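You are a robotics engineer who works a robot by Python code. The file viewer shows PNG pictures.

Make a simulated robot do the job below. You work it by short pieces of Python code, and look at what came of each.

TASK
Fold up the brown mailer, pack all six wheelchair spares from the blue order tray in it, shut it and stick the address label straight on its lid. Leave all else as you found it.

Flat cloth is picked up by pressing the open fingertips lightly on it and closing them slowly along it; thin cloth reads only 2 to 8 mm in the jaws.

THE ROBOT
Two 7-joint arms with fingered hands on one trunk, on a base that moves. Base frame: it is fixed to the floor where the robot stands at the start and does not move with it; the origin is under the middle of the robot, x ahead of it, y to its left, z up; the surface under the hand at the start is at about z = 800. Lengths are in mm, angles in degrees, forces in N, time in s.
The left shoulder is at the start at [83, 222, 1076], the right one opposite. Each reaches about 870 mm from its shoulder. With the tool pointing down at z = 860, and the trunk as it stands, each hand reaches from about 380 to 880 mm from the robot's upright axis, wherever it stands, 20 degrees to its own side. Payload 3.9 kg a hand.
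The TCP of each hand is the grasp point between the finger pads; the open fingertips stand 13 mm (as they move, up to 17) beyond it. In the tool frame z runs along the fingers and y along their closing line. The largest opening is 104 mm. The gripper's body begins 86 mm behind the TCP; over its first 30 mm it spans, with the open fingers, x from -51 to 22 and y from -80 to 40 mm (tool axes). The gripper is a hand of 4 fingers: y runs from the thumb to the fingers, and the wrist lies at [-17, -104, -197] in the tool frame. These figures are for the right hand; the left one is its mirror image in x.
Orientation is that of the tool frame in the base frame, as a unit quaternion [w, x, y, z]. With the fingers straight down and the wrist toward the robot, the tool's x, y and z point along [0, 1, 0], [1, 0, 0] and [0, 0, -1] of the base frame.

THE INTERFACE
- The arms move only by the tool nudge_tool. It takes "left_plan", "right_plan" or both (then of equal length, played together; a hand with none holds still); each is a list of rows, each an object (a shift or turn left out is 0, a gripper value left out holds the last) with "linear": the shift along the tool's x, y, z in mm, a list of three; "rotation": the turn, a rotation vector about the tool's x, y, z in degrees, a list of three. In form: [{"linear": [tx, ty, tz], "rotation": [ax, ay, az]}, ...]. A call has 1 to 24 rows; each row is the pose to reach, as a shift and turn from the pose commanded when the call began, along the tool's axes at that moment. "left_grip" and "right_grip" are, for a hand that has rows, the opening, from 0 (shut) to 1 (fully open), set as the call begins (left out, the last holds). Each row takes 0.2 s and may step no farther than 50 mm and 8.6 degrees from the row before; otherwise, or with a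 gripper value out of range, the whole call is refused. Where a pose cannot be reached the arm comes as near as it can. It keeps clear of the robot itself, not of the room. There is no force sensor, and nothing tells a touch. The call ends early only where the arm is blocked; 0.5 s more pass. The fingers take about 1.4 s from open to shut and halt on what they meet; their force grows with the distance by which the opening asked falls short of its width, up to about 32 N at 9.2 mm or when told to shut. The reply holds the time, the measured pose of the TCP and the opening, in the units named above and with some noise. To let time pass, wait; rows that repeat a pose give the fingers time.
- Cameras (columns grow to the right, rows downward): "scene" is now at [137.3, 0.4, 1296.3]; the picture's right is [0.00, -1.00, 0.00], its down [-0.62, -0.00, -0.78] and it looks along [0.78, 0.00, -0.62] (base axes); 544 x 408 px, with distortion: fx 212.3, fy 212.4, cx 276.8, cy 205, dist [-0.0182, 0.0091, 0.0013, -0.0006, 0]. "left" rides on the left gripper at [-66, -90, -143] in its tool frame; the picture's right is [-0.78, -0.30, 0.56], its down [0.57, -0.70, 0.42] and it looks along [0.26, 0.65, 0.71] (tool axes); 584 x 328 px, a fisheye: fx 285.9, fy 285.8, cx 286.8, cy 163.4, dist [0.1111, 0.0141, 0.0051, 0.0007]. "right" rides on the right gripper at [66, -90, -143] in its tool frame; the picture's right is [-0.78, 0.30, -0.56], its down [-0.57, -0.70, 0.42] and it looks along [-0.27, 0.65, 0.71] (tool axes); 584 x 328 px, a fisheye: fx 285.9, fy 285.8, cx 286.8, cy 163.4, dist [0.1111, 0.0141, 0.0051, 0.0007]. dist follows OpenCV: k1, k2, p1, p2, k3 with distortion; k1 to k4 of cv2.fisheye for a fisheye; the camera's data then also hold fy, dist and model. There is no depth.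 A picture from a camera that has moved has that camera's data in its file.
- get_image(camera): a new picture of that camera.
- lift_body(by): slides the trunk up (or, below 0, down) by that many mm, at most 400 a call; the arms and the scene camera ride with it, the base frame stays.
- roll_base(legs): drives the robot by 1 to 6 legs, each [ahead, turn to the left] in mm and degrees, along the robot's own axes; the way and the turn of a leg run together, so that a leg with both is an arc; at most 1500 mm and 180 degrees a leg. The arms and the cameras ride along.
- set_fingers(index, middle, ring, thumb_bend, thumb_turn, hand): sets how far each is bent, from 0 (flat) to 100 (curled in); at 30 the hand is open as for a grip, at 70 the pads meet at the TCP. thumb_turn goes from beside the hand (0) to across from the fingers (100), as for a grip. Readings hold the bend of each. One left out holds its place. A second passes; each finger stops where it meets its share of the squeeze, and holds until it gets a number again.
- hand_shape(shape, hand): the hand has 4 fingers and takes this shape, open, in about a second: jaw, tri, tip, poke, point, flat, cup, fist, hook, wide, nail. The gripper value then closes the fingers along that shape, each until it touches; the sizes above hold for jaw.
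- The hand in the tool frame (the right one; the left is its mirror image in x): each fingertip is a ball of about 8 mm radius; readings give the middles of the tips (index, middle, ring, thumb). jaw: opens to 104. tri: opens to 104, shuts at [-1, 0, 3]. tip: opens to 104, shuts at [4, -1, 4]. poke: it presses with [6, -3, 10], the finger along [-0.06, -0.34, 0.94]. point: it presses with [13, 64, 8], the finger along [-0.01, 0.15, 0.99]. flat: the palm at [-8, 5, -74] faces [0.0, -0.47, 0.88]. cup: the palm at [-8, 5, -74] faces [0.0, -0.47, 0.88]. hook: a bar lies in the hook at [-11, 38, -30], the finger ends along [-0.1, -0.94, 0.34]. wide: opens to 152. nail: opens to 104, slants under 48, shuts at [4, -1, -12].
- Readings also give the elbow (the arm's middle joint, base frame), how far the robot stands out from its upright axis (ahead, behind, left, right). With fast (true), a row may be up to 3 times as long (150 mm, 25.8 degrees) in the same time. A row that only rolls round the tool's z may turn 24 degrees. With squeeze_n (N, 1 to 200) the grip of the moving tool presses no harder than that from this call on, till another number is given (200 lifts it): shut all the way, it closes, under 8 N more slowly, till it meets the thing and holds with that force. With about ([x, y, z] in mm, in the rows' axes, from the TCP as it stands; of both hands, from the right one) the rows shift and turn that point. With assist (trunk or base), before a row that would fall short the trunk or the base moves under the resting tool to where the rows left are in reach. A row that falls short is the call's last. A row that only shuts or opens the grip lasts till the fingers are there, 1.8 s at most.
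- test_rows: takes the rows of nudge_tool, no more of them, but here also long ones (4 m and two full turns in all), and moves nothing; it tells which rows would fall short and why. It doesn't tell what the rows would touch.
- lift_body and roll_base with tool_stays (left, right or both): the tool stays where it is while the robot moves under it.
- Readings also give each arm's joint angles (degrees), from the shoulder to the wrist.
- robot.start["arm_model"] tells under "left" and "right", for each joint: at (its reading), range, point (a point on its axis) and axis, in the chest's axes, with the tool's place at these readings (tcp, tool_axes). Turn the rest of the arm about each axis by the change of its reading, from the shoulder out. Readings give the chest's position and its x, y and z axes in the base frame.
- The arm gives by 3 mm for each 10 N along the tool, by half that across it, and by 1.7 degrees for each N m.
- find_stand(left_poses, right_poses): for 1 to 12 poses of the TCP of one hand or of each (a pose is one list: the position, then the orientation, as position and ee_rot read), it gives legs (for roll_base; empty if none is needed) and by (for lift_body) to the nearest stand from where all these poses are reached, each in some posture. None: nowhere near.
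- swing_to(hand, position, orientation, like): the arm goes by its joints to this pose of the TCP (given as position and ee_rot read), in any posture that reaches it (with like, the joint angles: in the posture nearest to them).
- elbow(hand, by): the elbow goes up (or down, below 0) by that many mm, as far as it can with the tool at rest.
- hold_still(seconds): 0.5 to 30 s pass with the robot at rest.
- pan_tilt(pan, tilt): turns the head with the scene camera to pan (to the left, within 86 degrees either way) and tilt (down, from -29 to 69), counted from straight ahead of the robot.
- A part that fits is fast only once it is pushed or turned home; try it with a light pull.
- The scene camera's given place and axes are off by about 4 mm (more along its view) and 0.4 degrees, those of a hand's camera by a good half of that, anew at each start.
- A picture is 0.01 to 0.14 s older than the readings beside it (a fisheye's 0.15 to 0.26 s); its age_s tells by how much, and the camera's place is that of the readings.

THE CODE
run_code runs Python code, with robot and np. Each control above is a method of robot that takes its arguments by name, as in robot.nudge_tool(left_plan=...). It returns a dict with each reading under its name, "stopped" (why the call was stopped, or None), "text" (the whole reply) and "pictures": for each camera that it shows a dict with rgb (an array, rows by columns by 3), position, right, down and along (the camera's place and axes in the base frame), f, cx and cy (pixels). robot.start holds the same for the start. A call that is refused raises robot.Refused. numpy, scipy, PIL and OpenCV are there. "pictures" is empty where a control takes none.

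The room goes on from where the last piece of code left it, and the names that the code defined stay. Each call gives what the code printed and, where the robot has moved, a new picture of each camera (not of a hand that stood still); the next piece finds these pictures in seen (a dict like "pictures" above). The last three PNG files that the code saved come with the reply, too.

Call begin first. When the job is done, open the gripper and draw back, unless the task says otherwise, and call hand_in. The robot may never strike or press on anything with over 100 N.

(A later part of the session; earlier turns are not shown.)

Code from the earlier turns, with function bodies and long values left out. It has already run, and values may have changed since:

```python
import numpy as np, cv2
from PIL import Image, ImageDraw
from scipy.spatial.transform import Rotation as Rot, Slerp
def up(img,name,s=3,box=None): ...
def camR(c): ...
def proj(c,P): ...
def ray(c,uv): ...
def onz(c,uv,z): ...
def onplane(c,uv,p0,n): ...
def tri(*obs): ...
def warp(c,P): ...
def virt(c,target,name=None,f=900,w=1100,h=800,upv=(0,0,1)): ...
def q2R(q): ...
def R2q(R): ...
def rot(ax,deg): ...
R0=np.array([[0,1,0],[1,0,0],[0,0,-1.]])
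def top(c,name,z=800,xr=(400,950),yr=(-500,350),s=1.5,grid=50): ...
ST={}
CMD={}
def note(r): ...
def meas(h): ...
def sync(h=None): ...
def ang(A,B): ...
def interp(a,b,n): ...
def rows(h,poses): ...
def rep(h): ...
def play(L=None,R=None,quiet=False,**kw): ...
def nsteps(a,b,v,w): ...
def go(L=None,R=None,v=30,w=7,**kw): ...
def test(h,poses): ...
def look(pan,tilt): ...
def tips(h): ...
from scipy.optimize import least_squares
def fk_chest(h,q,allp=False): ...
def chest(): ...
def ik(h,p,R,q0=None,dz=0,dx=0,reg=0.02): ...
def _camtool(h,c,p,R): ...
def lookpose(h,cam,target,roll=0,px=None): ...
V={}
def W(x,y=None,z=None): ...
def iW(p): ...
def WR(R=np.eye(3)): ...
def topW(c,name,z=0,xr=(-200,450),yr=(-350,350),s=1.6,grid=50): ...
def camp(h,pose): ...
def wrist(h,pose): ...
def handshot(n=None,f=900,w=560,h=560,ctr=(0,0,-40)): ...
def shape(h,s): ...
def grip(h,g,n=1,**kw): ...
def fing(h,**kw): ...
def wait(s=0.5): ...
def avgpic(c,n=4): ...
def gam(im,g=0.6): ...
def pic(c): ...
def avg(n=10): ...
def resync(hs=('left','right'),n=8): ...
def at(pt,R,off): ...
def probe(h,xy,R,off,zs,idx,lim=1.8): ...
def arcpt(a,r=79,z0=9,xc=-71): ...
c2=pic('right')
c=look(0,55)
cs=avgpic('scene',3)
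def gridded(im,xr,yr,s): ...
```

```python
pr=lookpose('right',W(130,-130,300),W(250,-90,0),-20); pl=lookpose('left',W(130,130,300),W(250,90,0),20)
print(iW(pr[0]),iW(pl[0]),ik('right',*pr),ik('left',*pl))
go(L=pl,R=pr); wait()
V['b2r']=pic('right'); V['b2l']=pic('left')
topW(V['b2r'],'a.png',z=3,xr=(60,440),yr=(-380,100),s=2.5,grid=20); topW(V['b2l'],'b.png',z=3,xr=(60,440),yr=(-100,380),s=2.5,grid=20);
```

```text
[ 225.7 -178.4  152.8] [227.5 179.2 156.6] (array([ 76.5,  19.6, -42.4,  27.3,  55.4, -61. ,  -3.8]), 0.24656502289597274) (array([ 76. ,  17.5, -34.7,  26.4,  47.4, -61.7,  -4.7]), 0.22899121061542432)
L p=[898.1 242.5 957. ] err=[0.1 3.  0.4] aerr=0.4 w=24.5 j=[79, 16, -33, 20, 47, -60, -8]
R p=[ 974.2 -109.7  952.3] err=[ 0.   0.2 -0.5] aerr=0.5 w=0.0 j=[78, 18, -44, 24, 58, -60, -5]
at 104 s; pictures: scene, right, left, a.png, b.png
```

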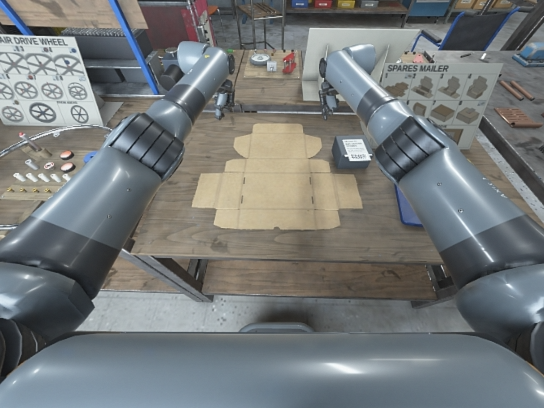

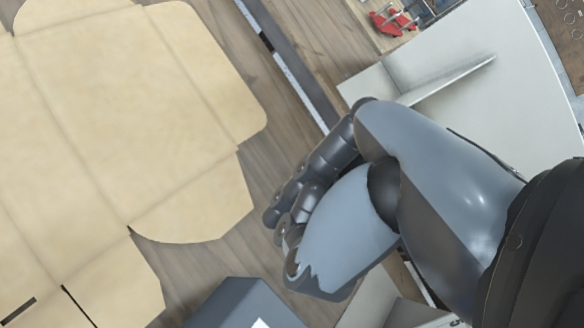

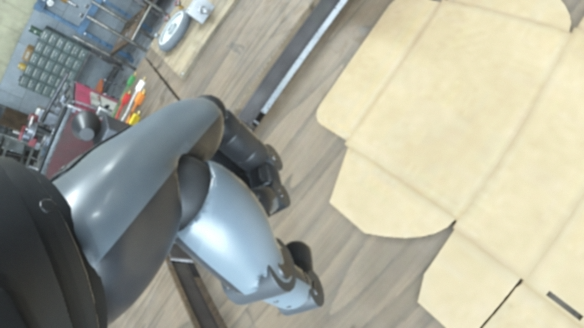

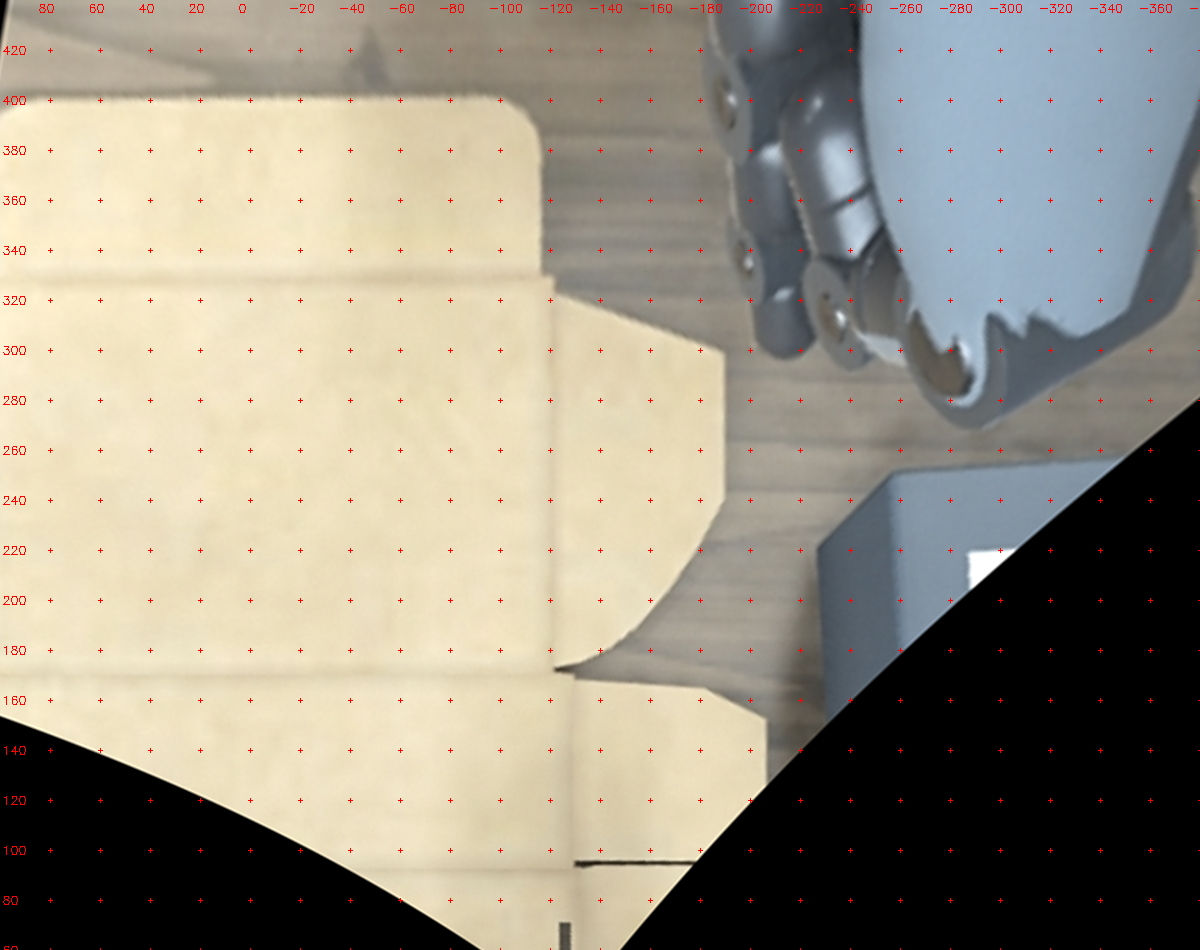

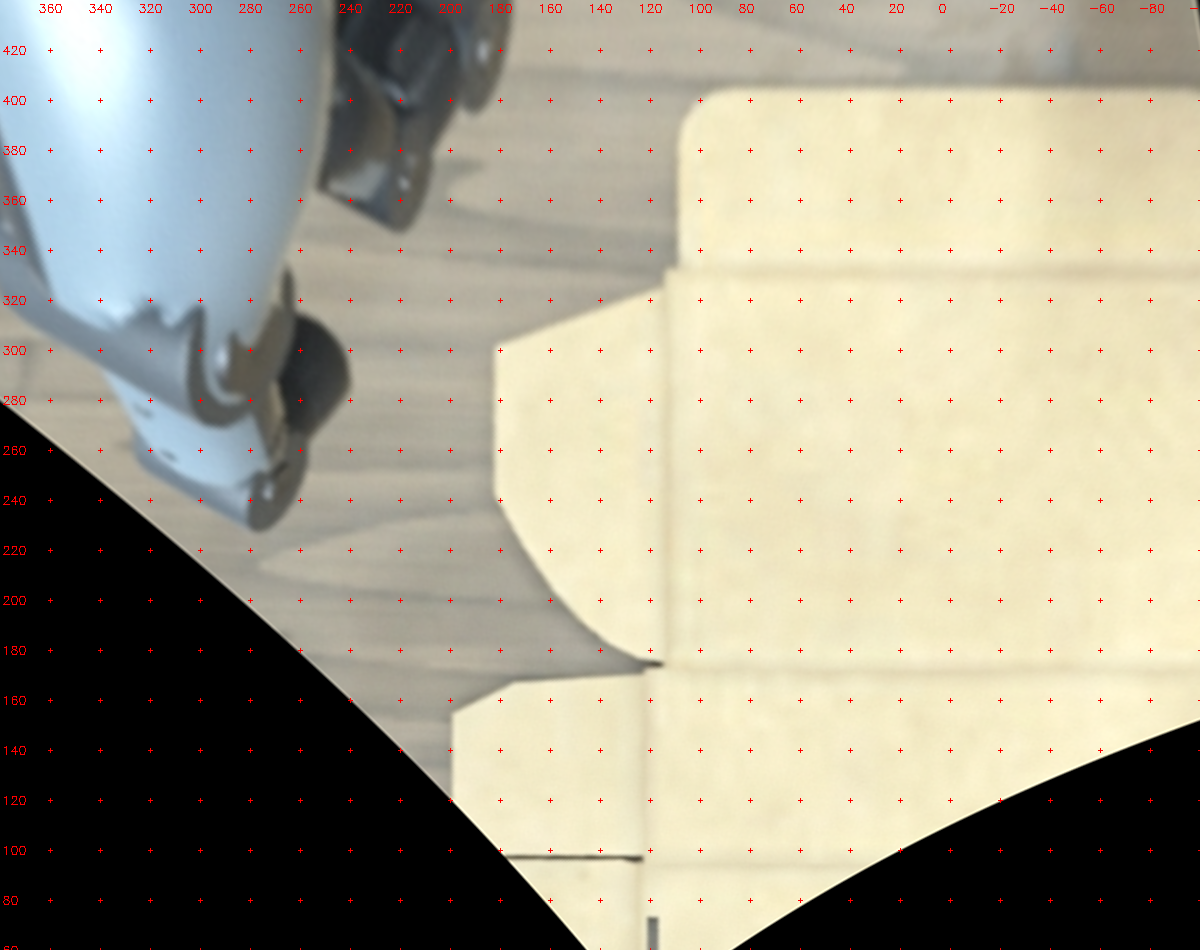

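```python
def px2W(u,v): return W(440-v/2,320-u/2,3)
pairs=[((395,710),(73,119.5)),((395,778),(41,119.5)),((395,885),(-13,120)),((395,953),(-46,120)),
((885,716),(71,-124.5)),((885,782),(38,-124)),((885,889),(-15,-123)),((885,955),(-49,-123)),
((232,1115),(-130,202)),((1046,1120),(-131,-203.5)),((637,1131),(-137,-1.5)),
((232,545),(154,200)),((1049,547),(152,-206)),((270,243),(301.5,182)),((1019,248),(299.5,-189)),((645,31),(403,-3.5)),((400,507),(174,114)),((880,511),(172.5,-121))]
UV=np.array([proj(cs,px2W(*a)) for a,b in pairs]); PW=np.array([W(b[0],b[1],3) for a,b in pairs])
def corr(c,x):
    o=dict(c); Rc=camR(c); o['position']=c['position']+x[:3]@Rc
    Rn=Rot.from_rotvec(np.radians(x[3:])).as_matrix()@Rc
    o['right'],o['down'],o['along']=Rn; return o
f=lambda x: np.r_[(proj(corr(cs,x),PW)-UV).ravel()/0.4,x[:3]/[4,4,7],x[3:]/0.4]
s=least_squares(f,np.zeros(6)); SC=s.x; print(SC.round(2).tolist(),np.abs(f(SC)[:-6]).max()*0.4)
def pic(c):
    o=robot.get_image(camera=c)['pictures'][c]
    return corr(o,SC) if c=='scene' else o
def look(pan,tilt):
    note(robot.pan_tilt(pan=pan,tilt=tilt)); return pic('scene')
lib5=r'''
BX=dict(x=11.5,y=-2.,a=-0.3)
ANG0=dict(F=0,B=0,EFL=0,EFR=0,EBL=0,EBR=0,SL=0,SR=0,TL=0,TR=0,IL=0,IR=0,LID=0,WL=0,WR=0,TK=0)
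def B(x,y=None,z=None):
    v=np.array(x if y is None else [x,y,z],float); return W(np.array([BX['x'],BX['y'],0])+v@rot('z',BX['a']).T)
def iB(p): return (iW(p)-[BX['x'],BX['y'],0])@rot('z',BX['a'])
def BR(R=np.eye(3)): return WR(rot('z',BX['a'])@R)
def panels(**kw):
    A=dict(ANG0); A.update(kw); out={}
    def child(T,org,d,a):
        d=np.array([d[0],d[1],0.]); ax=np.cross(d,[0,0,1.]); F=np.stack([d,np.cross([0,0,1.],d),[0,0,1.]],1)
        return (T[0]+T[1]@np.array([org[0],org[1],0.]),T[1]@rot(ax,a)@F)
    def put(n,T,pl): out[n]=(T,T[0]+np.array([[a,b,0] for a,b in pl])@T[1].T)
    T0=(np.array([0,0,2.5]),np.eye(3)); put('base',T0,[(-82,-126.5),(82,-126.5),(82,126.5),(-82,126.5)])
    F=child(T0,(-82,0),(-1,0),A['F']); put('F',F,[(0,-125),(77,-125),(77,-10),(67,0),(77,10),(77,125),(0,125)])
    K=child(T0,(82,0),(1,0),A['B']); put('B',K,[(0,-125),(78.5,-125),(78.5,125),(0,125)])
    for n,T,s in(('EFL',F,-1),('EFR',F,1),('EBL',K,1),('EBR',K,-1)):
        E=child(T,(0,125*s),(0,s),A[n]); put(n,E,[(u,-s*v) for u,v in[(0,2),(77.5,2),(77.5,60),(53,73),(0,76)]])
    for n,s in(('L',1),('R',-1)):
        S=child(T0,(0,126.5*s),(0,s),A['S'+n]); put('S'+n,S,[(0,-82),(79,-82),(79,82),(0,82)])
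        T=child(S,(79,0),(1,0),A['T'+n]); put('T'+n,T,[(0,-79),(6,-79),(6,79),(0,79)])
        I=child(T,(6,0),(1,0),A['I'+n]); put('I'+n,I,[(0,-78.5),(76.5,-77.5),(76.5,77.5),(0,78.5)])
    Ld=child(K,(78.5,0),(1,0),A['LID']); put('LID',Ld,[(0,-117),(158,-117),(158,117),(0,117)])
    for n,s in(('WL',1),('WR',-1)):
        E=child(Ld,(0,117*s),(0,s),A[n]); put(n,E,[(u,-s*v) for u,v in[(0,2),(15,5),(30,14),(50,37),(68,68),(68,128),(0,152)]])
    T=child(Ld,(158,0),(1,0),A['TK']); put('TK',T,[(0,-112.5),(55,-112.5),(68,-108),(73,-96),(73,96),(68,108),(55,112.5),(0,112.5)])
    return out
def draw(v,im=None,only=None,col=(255,0,0),**kw):
    im=(v['rgb'] if im is None else im).copy()
    for n,(T,pl) in panels(**kw).items():
        if only and n not in only: continue
        pl=np.vstack([pl,pl[:1]]); pts=np.vstack([np.linspace(a,b,8) for a,b in zip(pl[:-1],pl[1:])])
        cv2.polylines(im,[np.round(proj(v,B(pts))*8).astype(np.int32)],False,col,1,cv2.LINE_AA,3)
    return im
def show(c,name,tgt=(0,0,40),f=900,w=1100,h=800,model=True,only=None,upv=None,**kw):
    v=virt(c,B(tgt),None,f=f,w=w,h=h,upv=(0,0,1) if upv is None else upv)
    im=draw(v,only=only,**kw) if model else v['rgb']
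    if name: Image.fromarray(im).save(name)
    v['im']=im; return v
'''
open('lib5.py','w').write(lib5); exec(lib5)
show(pic('scene'),'a.png',(100,0,0),f=1000);
```

```text
[1.29, 3.24, -3.0, 0.45, -0.05, -0.01] 0.7777745678912424
at 104 s; pictures: a.png
```

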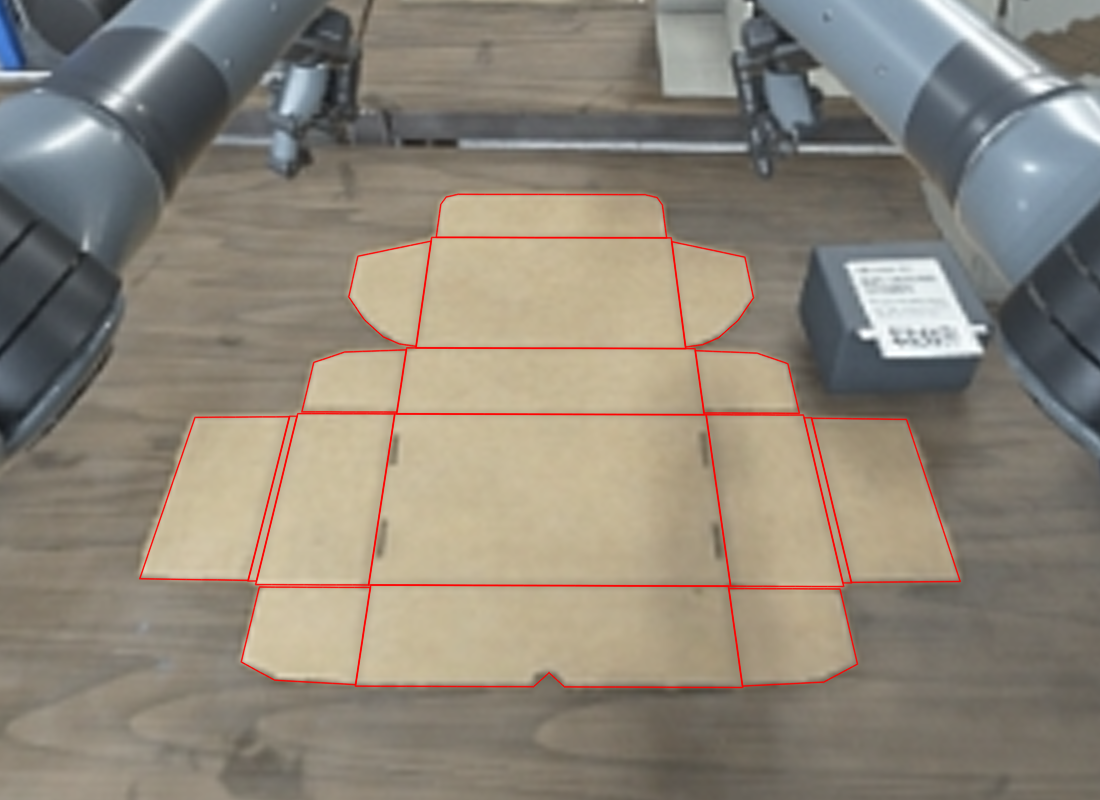

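```python
go(L=(W(-60,220,130),WR(R0)),R=(W(-60,-200,130),WR(R0)))
r=note(robot.roll_base(legs=[[-130,0]])); print(ST['robot x, y, heading'],iW(np.r_[ST['robot x, y, heading'][:2],0])); sync()
shape('right','tip'); wait(1.0); print(ST['right_bend'],ST['right_fingertips'])
for yaw in (45,60,75,90):
    for x in (40,-160):
        print(yaw,x,ik('right',W(x,-45,12),WR(rot('z',yaw)@R0)))
```

```text
L p=[607.3 218.4 929.1] err=[-1.2  1.8 -0.9] aerr=0.5 w=24.5 j=[8, 30, -15, 128, 16, -91, 32]
R p=[ 698.4 -190.9  930.8] err=[-1.7  2.4  0.8] aerr=0.6 w=0.0 j=[12, 39, -23, 130, 18, -89, 43]
[25.7, -140.3, 12.6] [-706.6   -1.2 -800. ]
[31.0, 93.0, 95.0, 30.0, 98.0] [[12.6, 57.8, 2.9], [-11.0, -2.9, -45.8], [-30.2, -6.3, -52.9], [0.0, -59.7, 0.7]]
45 40 (array([ 60.4,   8.8, -31.3,  35.2,  54.3, -51.6, -26.4]), 0.10943101885288642)
45 -160 (array([ 22.4,  29.5, -40. , 105.9,  34.2, -64.2,   5.6]), 0.009851609351030882)
60 40 (array([ 70.8,  10.1, -50.6,  21. ,  89. , -50.6, -51.2]), 9.136180829180468)
60 -160 (array([ 24.3,  28.5, -36.2, 102.7,  47.2, -66.7, -14.5]), 0.015331716804712438)
75 40 (array([ 70.8,  10.5, -46.6,  20.8,  90.4, -56.7, -67. ]), 26.25039453651242)
75 -160 (array([ 26.6,  25.2, -31.8,  97.5,  56.8, -73.5, -34.1]), 0.019544737790831546)
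90 40 (array([ 71.2,  10.6, -44.6,  20.7,  90.7, -62.7, -80.5]), 43.84386729771447)
90 -160 (array([ 30.1,  21.3, -28.3,  90.7,  63.1, -82.1, -51.2]), 0.022922031037339998)
at 111 s; pictures: scene, right, left
```

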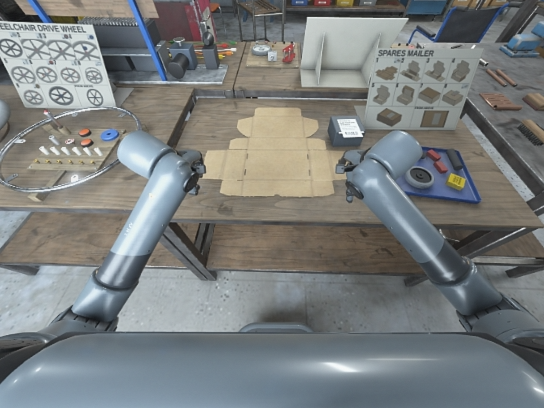

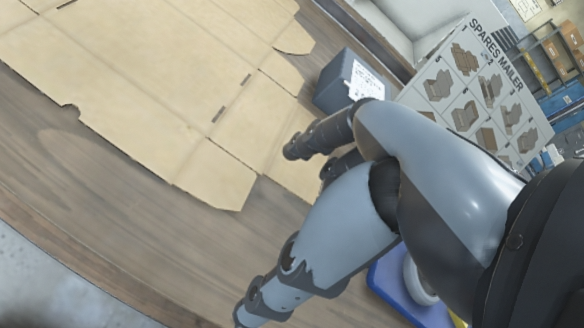

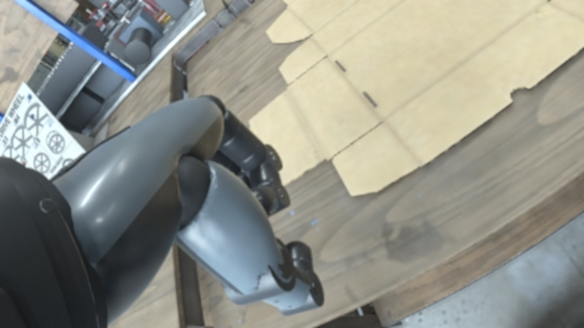

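```python
def pinpose(h,c,yaw,z,fr=None):
    T=np.array(ST[h+'_fingertips']); a,b=T[0],T[3]; d=a-b
    tilt=np.degrees(np.arctan2(d[2],d[1]))
    R=BR(rot('z',yaw)@R0@rot('x',-tilt))
    return at(B(c[0],c[1],z),R,(a+b)/2)
ps=pinpose('right',(-20,-10),40,11); print(iB(ps[0]+np.array(ST['right_fingertips'])@ps[1].T))
go(R=[(ps[0]+[0,0,60],ps[1]),(ps[0]+[0,0,8],ps[1])])
c=pic('scene'); show(c,'a.png',(50,0,0),f=1000)
for dz in (3,1,-1,-2,-3):
    go(R=(ps[0]+[0,0,dz],ps[1]),quiet=True); print(dz,meas('right')[0]-CMD['right'][0],iB(tips('right'))[[0,3]].ravel(),ST['right_fingertips'][0],ST['right_fingertips'][3])
```

```text
[[ 21.   32.6  11. ]
 [-11.1 -25.1  58.6]
 [ -1.4 -42.1  65.6]
 [-61.  -52.6  11. ]]
R p=[716.2  -0.8 820.5] err=[ 1.4  0.8 -0.3] aerr=0.4 w=104.0 j=[48, 16, -41, 64, 44, -53, 0]
3 [0.2 0.7 1. ] [ 21.2  33.3  15.4 -60.5 -52.1  14.6] [12.6, 57.8, 2.9] [0.0, -59.7, 0.7]
1 [ 1.  -0.1  1.6] [ 21.9  32.3  13.8 -60.  -52.9  13.3] [12.6, 57.8, 2.9] [0.0, -59.7, 0.7]
-1 [0.5 0.2 1.6] [ 21.5  32.7  12.  -60.4 -52.5  11.2] [12.6, 57.8, 2.9] [0.0, -59.7, 0.7]
-2 [ 0.5 -0.2  2.4] [ 21.3  32.4  11.6 -60.4 -53.   11.1] [12.6, 57.8, 2.9] [0.0, -59.7, 0.7]
-3 [ 0.9 -0.2  2.2] [ 21.7  32.3  10.5 -60.  -53.1   9.9] [12.6, 57.8, 2.9] [0.0, -59.7, 0.7]
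at 117 s; pictures: scene, right, a.png
```

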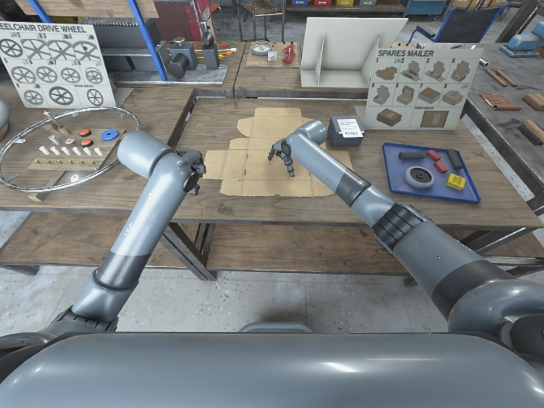

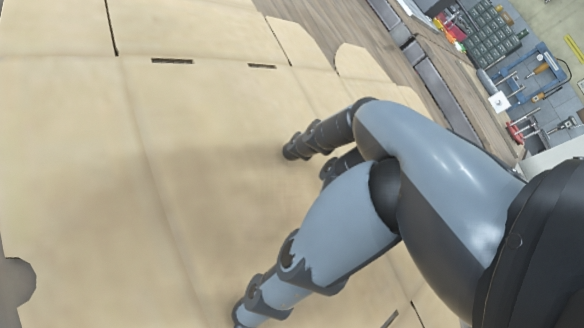

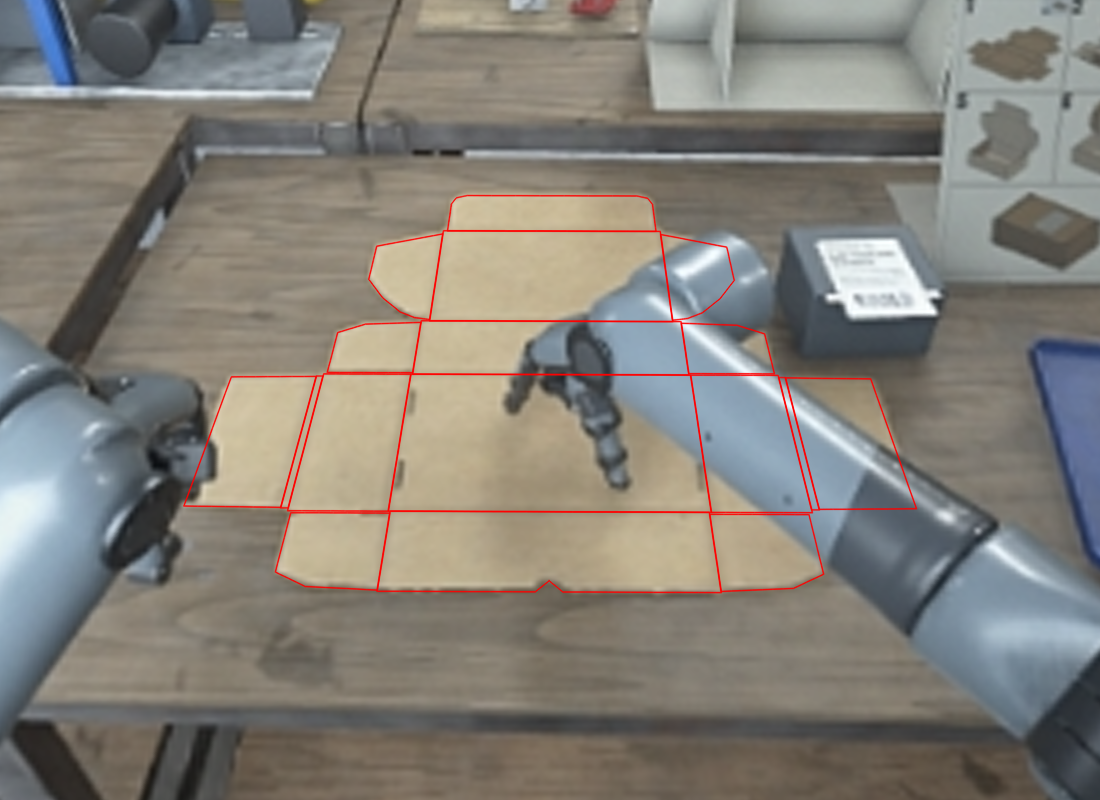

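```python
def mv(h,d,fr='W',**kw):
    d=(WR() if fr=='W' else BR())@np.array(d,float)
    return go(**{h[0].upper():(CMD[h][0]+d,None)},**kw)
mv('right',(-60,0,0),v=10); BX['x']-=60
show(pic('scene'),'a.png',(50,0,0),f=1000); print(ST['right_fingertips'])
```

```text
R p=[655.8 -15.4 812.2] err=[-0.4 -0.7  2.4] aerr=0.4 w=99.9 j=[37, 21, -42, 82, 36, -58, 7]
[[12.6, 57.8, 2.9], [-11.0, -2.9, -45.8], [-30.2, -6.3, -52.9], [0.0, -61.2, 0.7]]
at 119 s; pictures: scene, right, a.png
```

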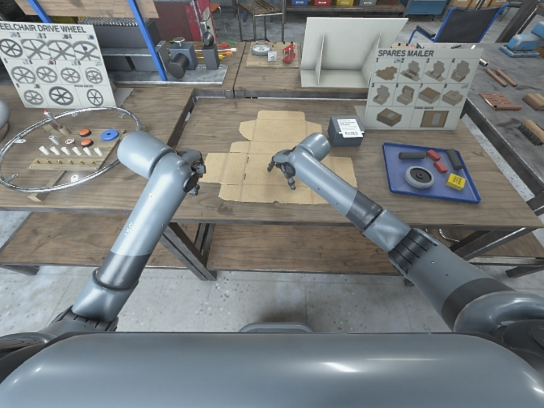

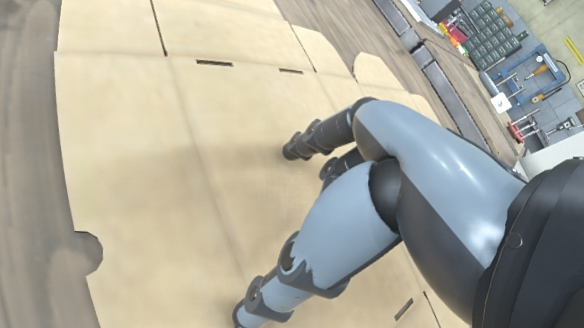

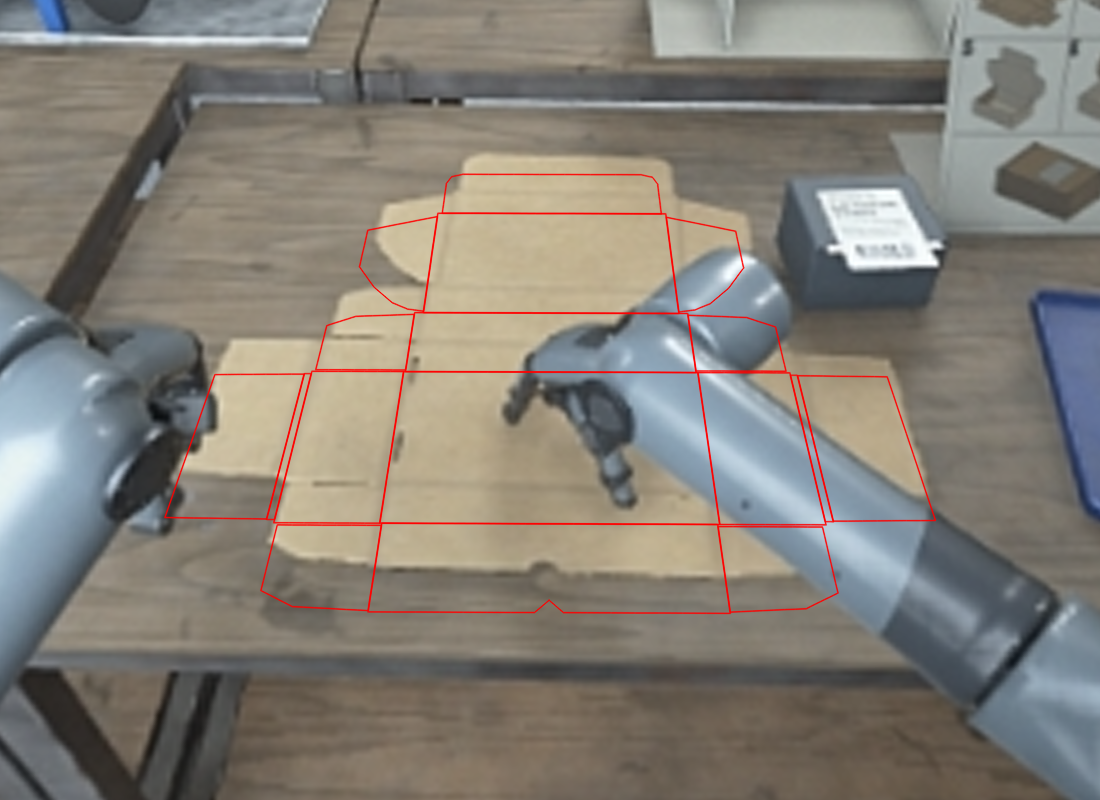

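```python
from scipy.optimize import minimize
from scipy.ndimage import map_coordinates, gaussian_filter
def cardness(im):
    f=im.astype(float)+1; R_,G,Bc=f[...,0],f[...,1],f[...,2]
    return np.clip(((R_+G)/2-Bc-12)/30,0,1)*np.clip(((R_+G)/2-120)/40,0,1)
def outline(**kw):
    P_=panels(**kw); I=[];O=[]
    polys={n:pl for n,(T,pl) in P_.items() if abs(T[1][2,2]-1)<1e-6 and abs(T[0][2]-2.5)<.1}
    for n,pl in polys.items():
        for a,b in zip(pl,np.roll(pl,-1,0)):
            L=np.linalg.norm(b-a); nn=np.cross((b-a)/L,[0,0,1])
            for t in np.arange(3,L,6):
                p=a+(b-a)*t/L
                for s in(1,-1):
                    o=p+s*5*nn
                    if all(cv2.pointPolygonTest(q[:,:2].astype(np.float32),(float(o[0]),float(o[1])),True)<-2 for q in polys.values()):
                        I.append(p); O.append(s*nn)
    return np.array(I),np.array(O)
def fitflat(cams,rng=40,**kw):
    I,O=outline(**kw); Ms=[cardness(c['rgb']) for c in cams]
    def sc(x,d):
        t=0
        for c,M in zip(cams,Ms):
            Rz=rot('z',x[2]); o=np.array([x[0],x[1],0])
            for dd in (d/2,d):
                a=proj(c,W(o+(I-dd*O)@Rz.T)); b=proj(c,W(o+(I+dd*O)@Rz.T))
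                ok=(np.minimum(a,b)>0).all(1)&(np.maximum(a,b)<np.array(M.shape[::-1])-1).all(1)
                t+=np.clip((map_coordinates(M,a.T[::-1],order=1)-map_coordinates(M,b.T[::-1],order=1))*ok,0,1).sum()
        return -t
    x0=np.array([BX['x'],BX['y'],BX['a']])
    C=[x0+[dx,dy,da] for dx in np.arange(-rng,rng+1,10) for dy in (-10,0,10) for da in(-4,-2,0,2,4)]
    x=min(C,key=lambda x:sc(x,12))
    for d in (10,5,3):
        x=minimize(sc,x,args=(d,),method='Nelder-Mead',options=dict(initial_simplex=x+np.vstack([np.zeros(3),np.diag([3,3,1.])]),xatol=.05,fatol=.01)).x
    BX.update(x=round(x[0],1),y=round(x[1],1),a=round(x[2],2)); print(BX)
fitflat([pic('scene'),pic('left')])
mv('right',(0,0,-3)); mv('right',(-40,0,0),v=8); BX['x']-=25
c=pic('scene'); fitflat([c,pic('left')]); show(c,'a.png',(50,0,0),f=1000); print(ST['right_fingertips'])
```

```text
{'x': np.float64(-13.0), 'y': np.float64(-4.1), 'a': np.float64(-2.42)}
R p=[656.5 -14.9 812.5] err=[ 0.3 -0.2  5.7] aerr=0.4 w=103.7 j=[37, 21, -42, 82, 36, -58, 7]
R p=[617.8 -24.9 811.5] err=[ 0.6 -1.5  4.7] aerr=0.4 w=104.3 j=[31, 23, -42, 92, 32, -60, 10]
{'x': np.float64(-31.5), 'y': np.float64(-5.1), 'a': np.float64(-3.42)}
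[[12.6, 57.8, 2.9], [-11.0, -2.9, -45.8], [-30.2, -6.3, -52.9], [0.9, -59.4, 1.2]]
at 121 s; pictures: scene, right, a.png
```

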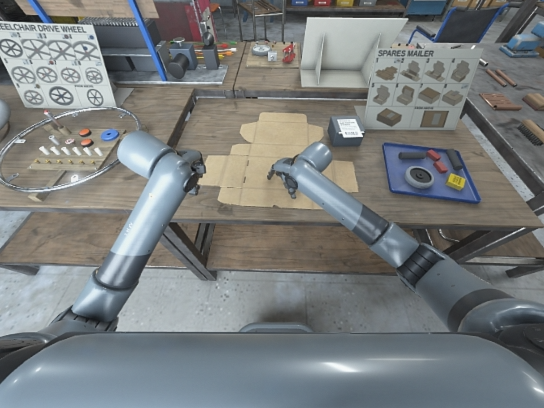

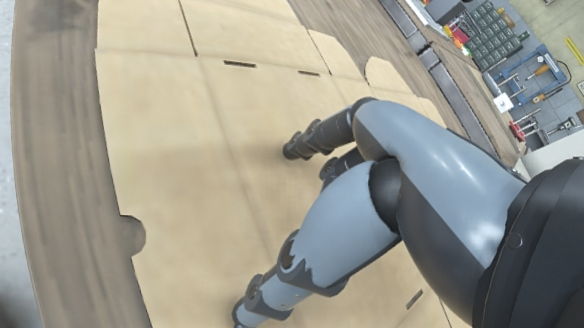

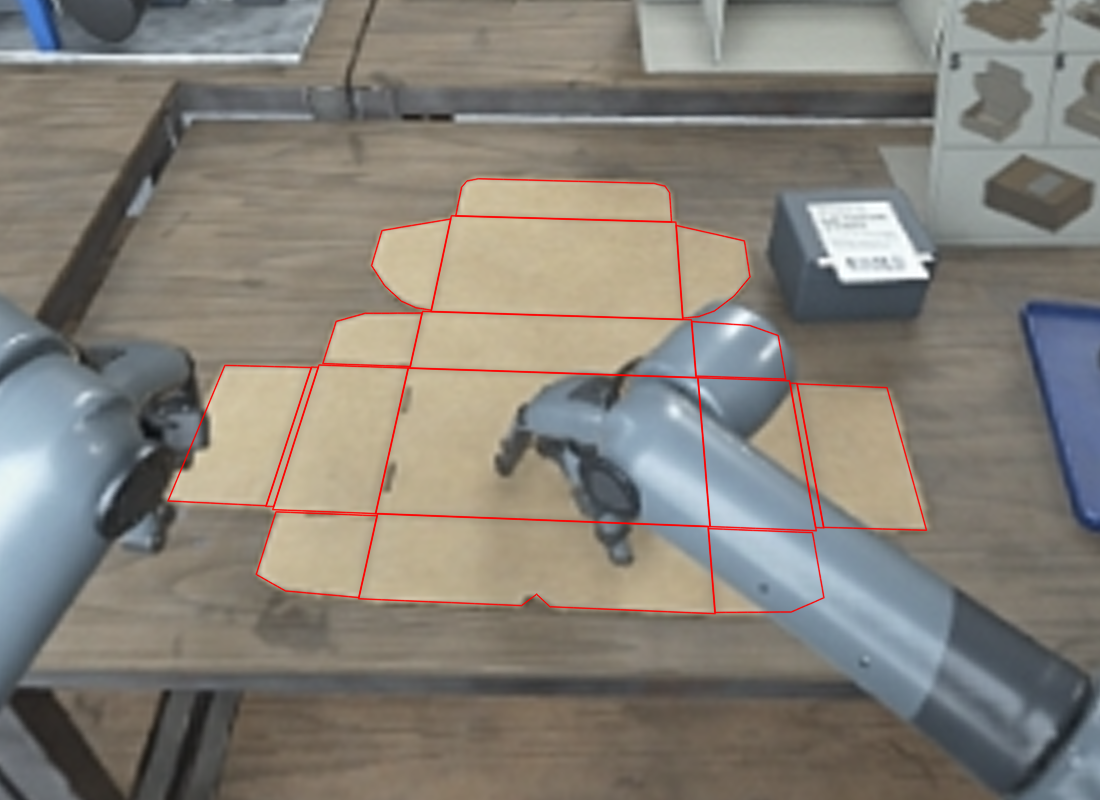

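```python
mv('right',(0,0,35))
fing('right',index=15,thumb_bend=15); wait(0.5); print(ST['right_bend'],ST['right_fingertips'])
ps=pinpose('right',(20,-5),45,11); print(iB(ps[0]+np.array(ST['right_fingertips'])@ps[1].T), ik('right',*ps))
go(R=[(ps[0]+[0,0,30],ps[1]),(ps[0]+[0,0,5],ps[1])])
go(R=(ps[0]+[0,0,-4],ps[1]),v=3); print(iB(tips('right')))
mv('right',(-40,0,0),v=8); BX['x']-=30
c=pic('scene'); fitflat([c,pic('left')]); show(c,'a.png',(50,0,0),f=1000); print(ST['right_fingertips'])
```

```text
R p=[617.4 -24.8 841.1] err=[ 0.2 -1.4 -0.7] aerr=0.4 w=99.7 j=[32, 25, -41, 96, 33, -64, 12]
[16.0, 93.0, 95.0, 19.0, 98.0] [[13.7, 77.1, -6.5], [-11.0, -2.9, -45.8], [-30.2, -6.3, -52.9], [-1.3, -71.6, -3.5]]
[[ 67.3  52.9  11. ]
 [ 28.7 -20.6  51.9]
 [ 40.  -36.5  59.1]
 [-27.3 -62.9  11. ]] (array([ 48.7,  15.7, -41.5,  61.5,  45.3, -54.5,  -3.6]), 0.014375001852994474)
R p=[709.5  -5.2 810.6] err=[ 0.2 -0.7 -0.5] aerr=0.1 w=134.9 j=[49, 16, -42, 62, 46, -55, -3]
R p=[708.9  -5.4 805. ] err=[-0.4 -0.9  2.9] aerr=0.3 w=136.4 j=[49, 16, -42, 61, 45, -54, -3]
[[ 67.7  53.6  11.4]
 [ 28.2 -21.2  50.9]
 [ 39.4 -37.1  58.1]
 [-28.1 -64.1  10.5]]
R p=[670.8 -14.4 804.2] err=[ 0.6 -1.1  2.1] aerr=0.4 w=136.0 j=[41, 19, -42, 75, 40, -58, 2]
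{'x': np.float64(-47.3), 'y': np.float64(-5.0), 'a': np.float64(-4.76)}
[[14.7, 79.0, -9.0], [-11.0, -2.9, -45.8], [-30.2, -6.3, -52.9], [-2.4, -70.4, -3.8]]
at 127 s; pictures: scene, right, a.png
```

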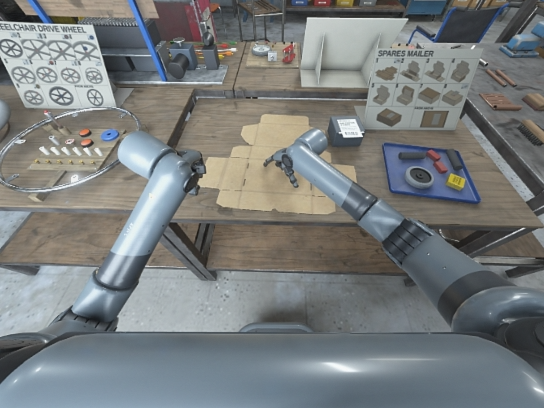

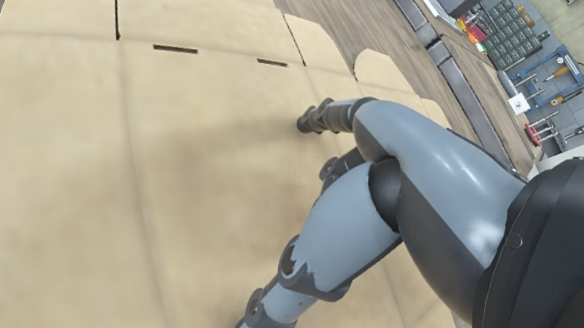

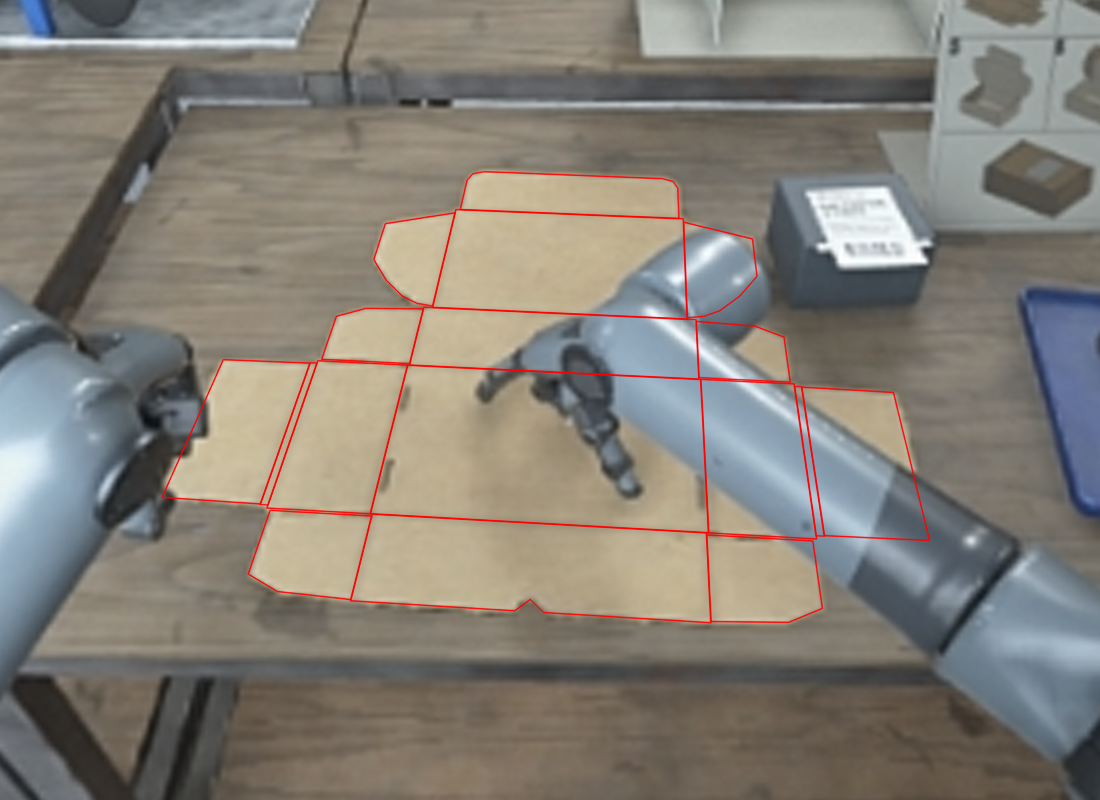

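```python
mv('right',(0,0,60)); go(R=(W(-100,-200,110),WR(R0)))
FT={}
for b in [0,15,30,45,60,70,80,90,100]:
    fing('right',index=b,middle=b,ring=b,thumb_bend=10,thumb_turn=30); wait(0.5); FT['f',b]=ST['right_fingertips'][:3]; print(b,ST['right_bend'],ST['right_fingertips'][:3])
fing('right',index=20,middle=20,ring=20)
for tt in [0,50,100]:
    for tb in [0,30,60,100]:
        fing('right',thumb_bend=tb,thumb_turn=tt); wait(0.5); FT['t',tb,tt]=ST['right_fingertips'][3]; print(tt,tb,ST['right_bend'][3:],ST['right_fingertips'][3])
```

```text
R p=[672.1 -15.9 863.1] err=[ 1.9 -2.6  1. ] aerr=0.2 w=135.3 j=[43, 22, -39, 82, 42, -65, 4]
R p=[ 660.7 -203.3  909.5] err=[-0.3 -1.3 -0.5] aerr=0.4 w=135.3 j=[23, 35, -25, 110, 21, -81, 39]
0 [0.0, 57.0, 66.0, 13.0, 37.0] [[17.8, 96.8, -25.1], [-11.0, 31.8, -8.0], [-32.5, 23.7, -15.7]]
15 [15.0, 21.0, 28.0, 14.0, 29.0] [[13.7, 79.8, -7.6], [-11.2, 75.5, -0.8], [-34.5, 63.0, -4.3]]
30 [31.0, 30.0, 30.0, 12.0, 29.0] [[12.5, 57.5, 3.2], [-10.2, 60.0, 4.2], [-34.8, 59.4, 0.3]]
45 [45.0, 45.0, 45.0, 12.0, 29.0] [[10.2, 40.3, 3.6], [-11.0, 40.3, 4.6], [-32.7, 39.8, 0.0]]
60 [60.0, 60.0, 60.0, 11.0, 29.0] [[8.5, 21.3, 4.2], [-10.7, 20.6, 3.8], [-30.6, 21.4, 0.9]]
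70 [70.0, 70.0, 70.0, 10.0, 29.0] [[6.7, 7.6, 3.7], [-11.5, 6.8, 3.7], [-30.0, 8.0, 0.5]]
80 [80.0, 80.0, 80.0, 10.0, 29.0] [[5.4, -12.1, -13.4], [-11.3, -8.7, -14.8], [-29.1, -11.8, -18.9]]
90 [90.0, 90.0, 90.0, 9.0, 29.0] [[5.8, -15.7, -37.2], [-10.4, -12.9, -37.8], [-28.3, -15.7, -42.7]]
100 [100.0, 100.0, 100.0, 9.0, 29.0] [[7.9, -4.9, -57.0], [-11.3, -7.0, -56.4], [-29.6, -10.0, -61.5]]
0 0 [5.0, 0.0] [107.1, -44.6, -88.2]
0 30 [29.0, 0.0] [107.7, -28.9, -79.4]
0 60 [53.0, 0.0] [95.8, 3.4, -64.9]
0 100 [100.0, 0.0] [40.4, 42.7, -54.4]
50 0 [3.0, 47.0] [71.9, -73.5, -31.1]
50 30 [35.0, 49.0] [71.6, -55.9, -20.2]
50 60 [35.0, 51.0] [67.3, -35.6, -12.4]
50 100 [100.0, 52.0] [31.8, 35.1, -37.3]
100 0 [8.0, 95.0] [2.7, -75.3, -5.7]
100 30 [31.0, 98.0] [0.1, -60.2, 1.0]
100 60 [36.0, 100.0] [-2.9, -28.8, 4.7]
100 100 [97.0, 100.0] [12.1, 34.9, -32.9]
at 166 s; pictures: scene, right
```

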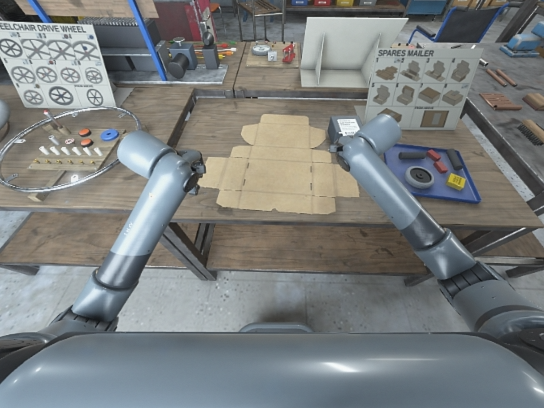

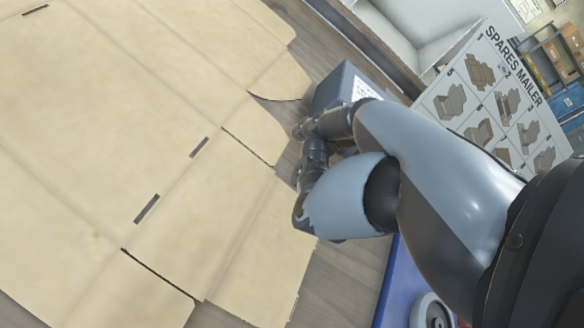

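```python
for h in('left','right'):
    shape(h,'nail'); wait(0.5); grip(h,0.4); wait(0.5); fing(h,thumb_turn=40); wait(0.5); print(ST[h+'_bend'],ST[h+'_fingertips'])
fitflat([pic('scene'),pic('left'),pic('right')],rng=10)
IX={h:np.array(ST[h+'_fingertips'][0]) for h in('left','right')}
def two(x,z,y=250): return dict(L=at(B(x,y,z),BR(R0),IX['left']),R=at(B(x,-y,z),BR(R0),IX['right']))
go(**two(95,60)); go(**two(95,18))
show(pic('left'),'a.png',(80,230,0),f=700,upv=WR()[:,0]); show(pic('right'),'b.png',(80,-230,0),f=700,upv=WR()[:,0]);
```

```text
[64.0, 93.0, 95.0, 43.0, 41.0] [[-10.5, 27.3, -10.8], [11.1, -3.5, -46.1], [29.9, -7.5, -54.3], [-62.8, -25.6, -34.4]]
[64.0, 93.0, 95.0, 43.0, 43.0] [[9.8, 28.5, -11.3], [-11.0, -2.9, -46.1], [-30.1, -7.9, -54.2], [63.1, -26.4, -32.5]]
{'x': np.float64(-47.9), 'y': np.float64(-4.9), 'a': np.float64(-4.7)}
L p=[700.4 264.5 850. ] err=[-0.2 -2.6  0.8] aerr=0.2 w=64.6 j=[42, 24, -21, 64, 27, -61, 15]
R p=[ 769.9 -250.3  848.8] err=[-1.  -1.9  0.1] aerr=0.4 w=65.1 j=[33, 33, -25, 80, 24, -65, 33]
L p=[700.  266.9 811. ] err=[-0.6 -0.2  3.8] aerr=0.3 w=64.6 j=[42, 22, -22, 58, 26, -55, 14]
R p=[ 770.6 -249.3  807.5] err=[-0.3 -0.9  0.8] aerr=0.4 w=65.1 j=[32, 31, -27, 75, 22, -59, 33]
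<string>:33: RuntimeWarning: invalid value encountered in cast
at 180 s; pictures: scene, right, left, a.png, b.png
```

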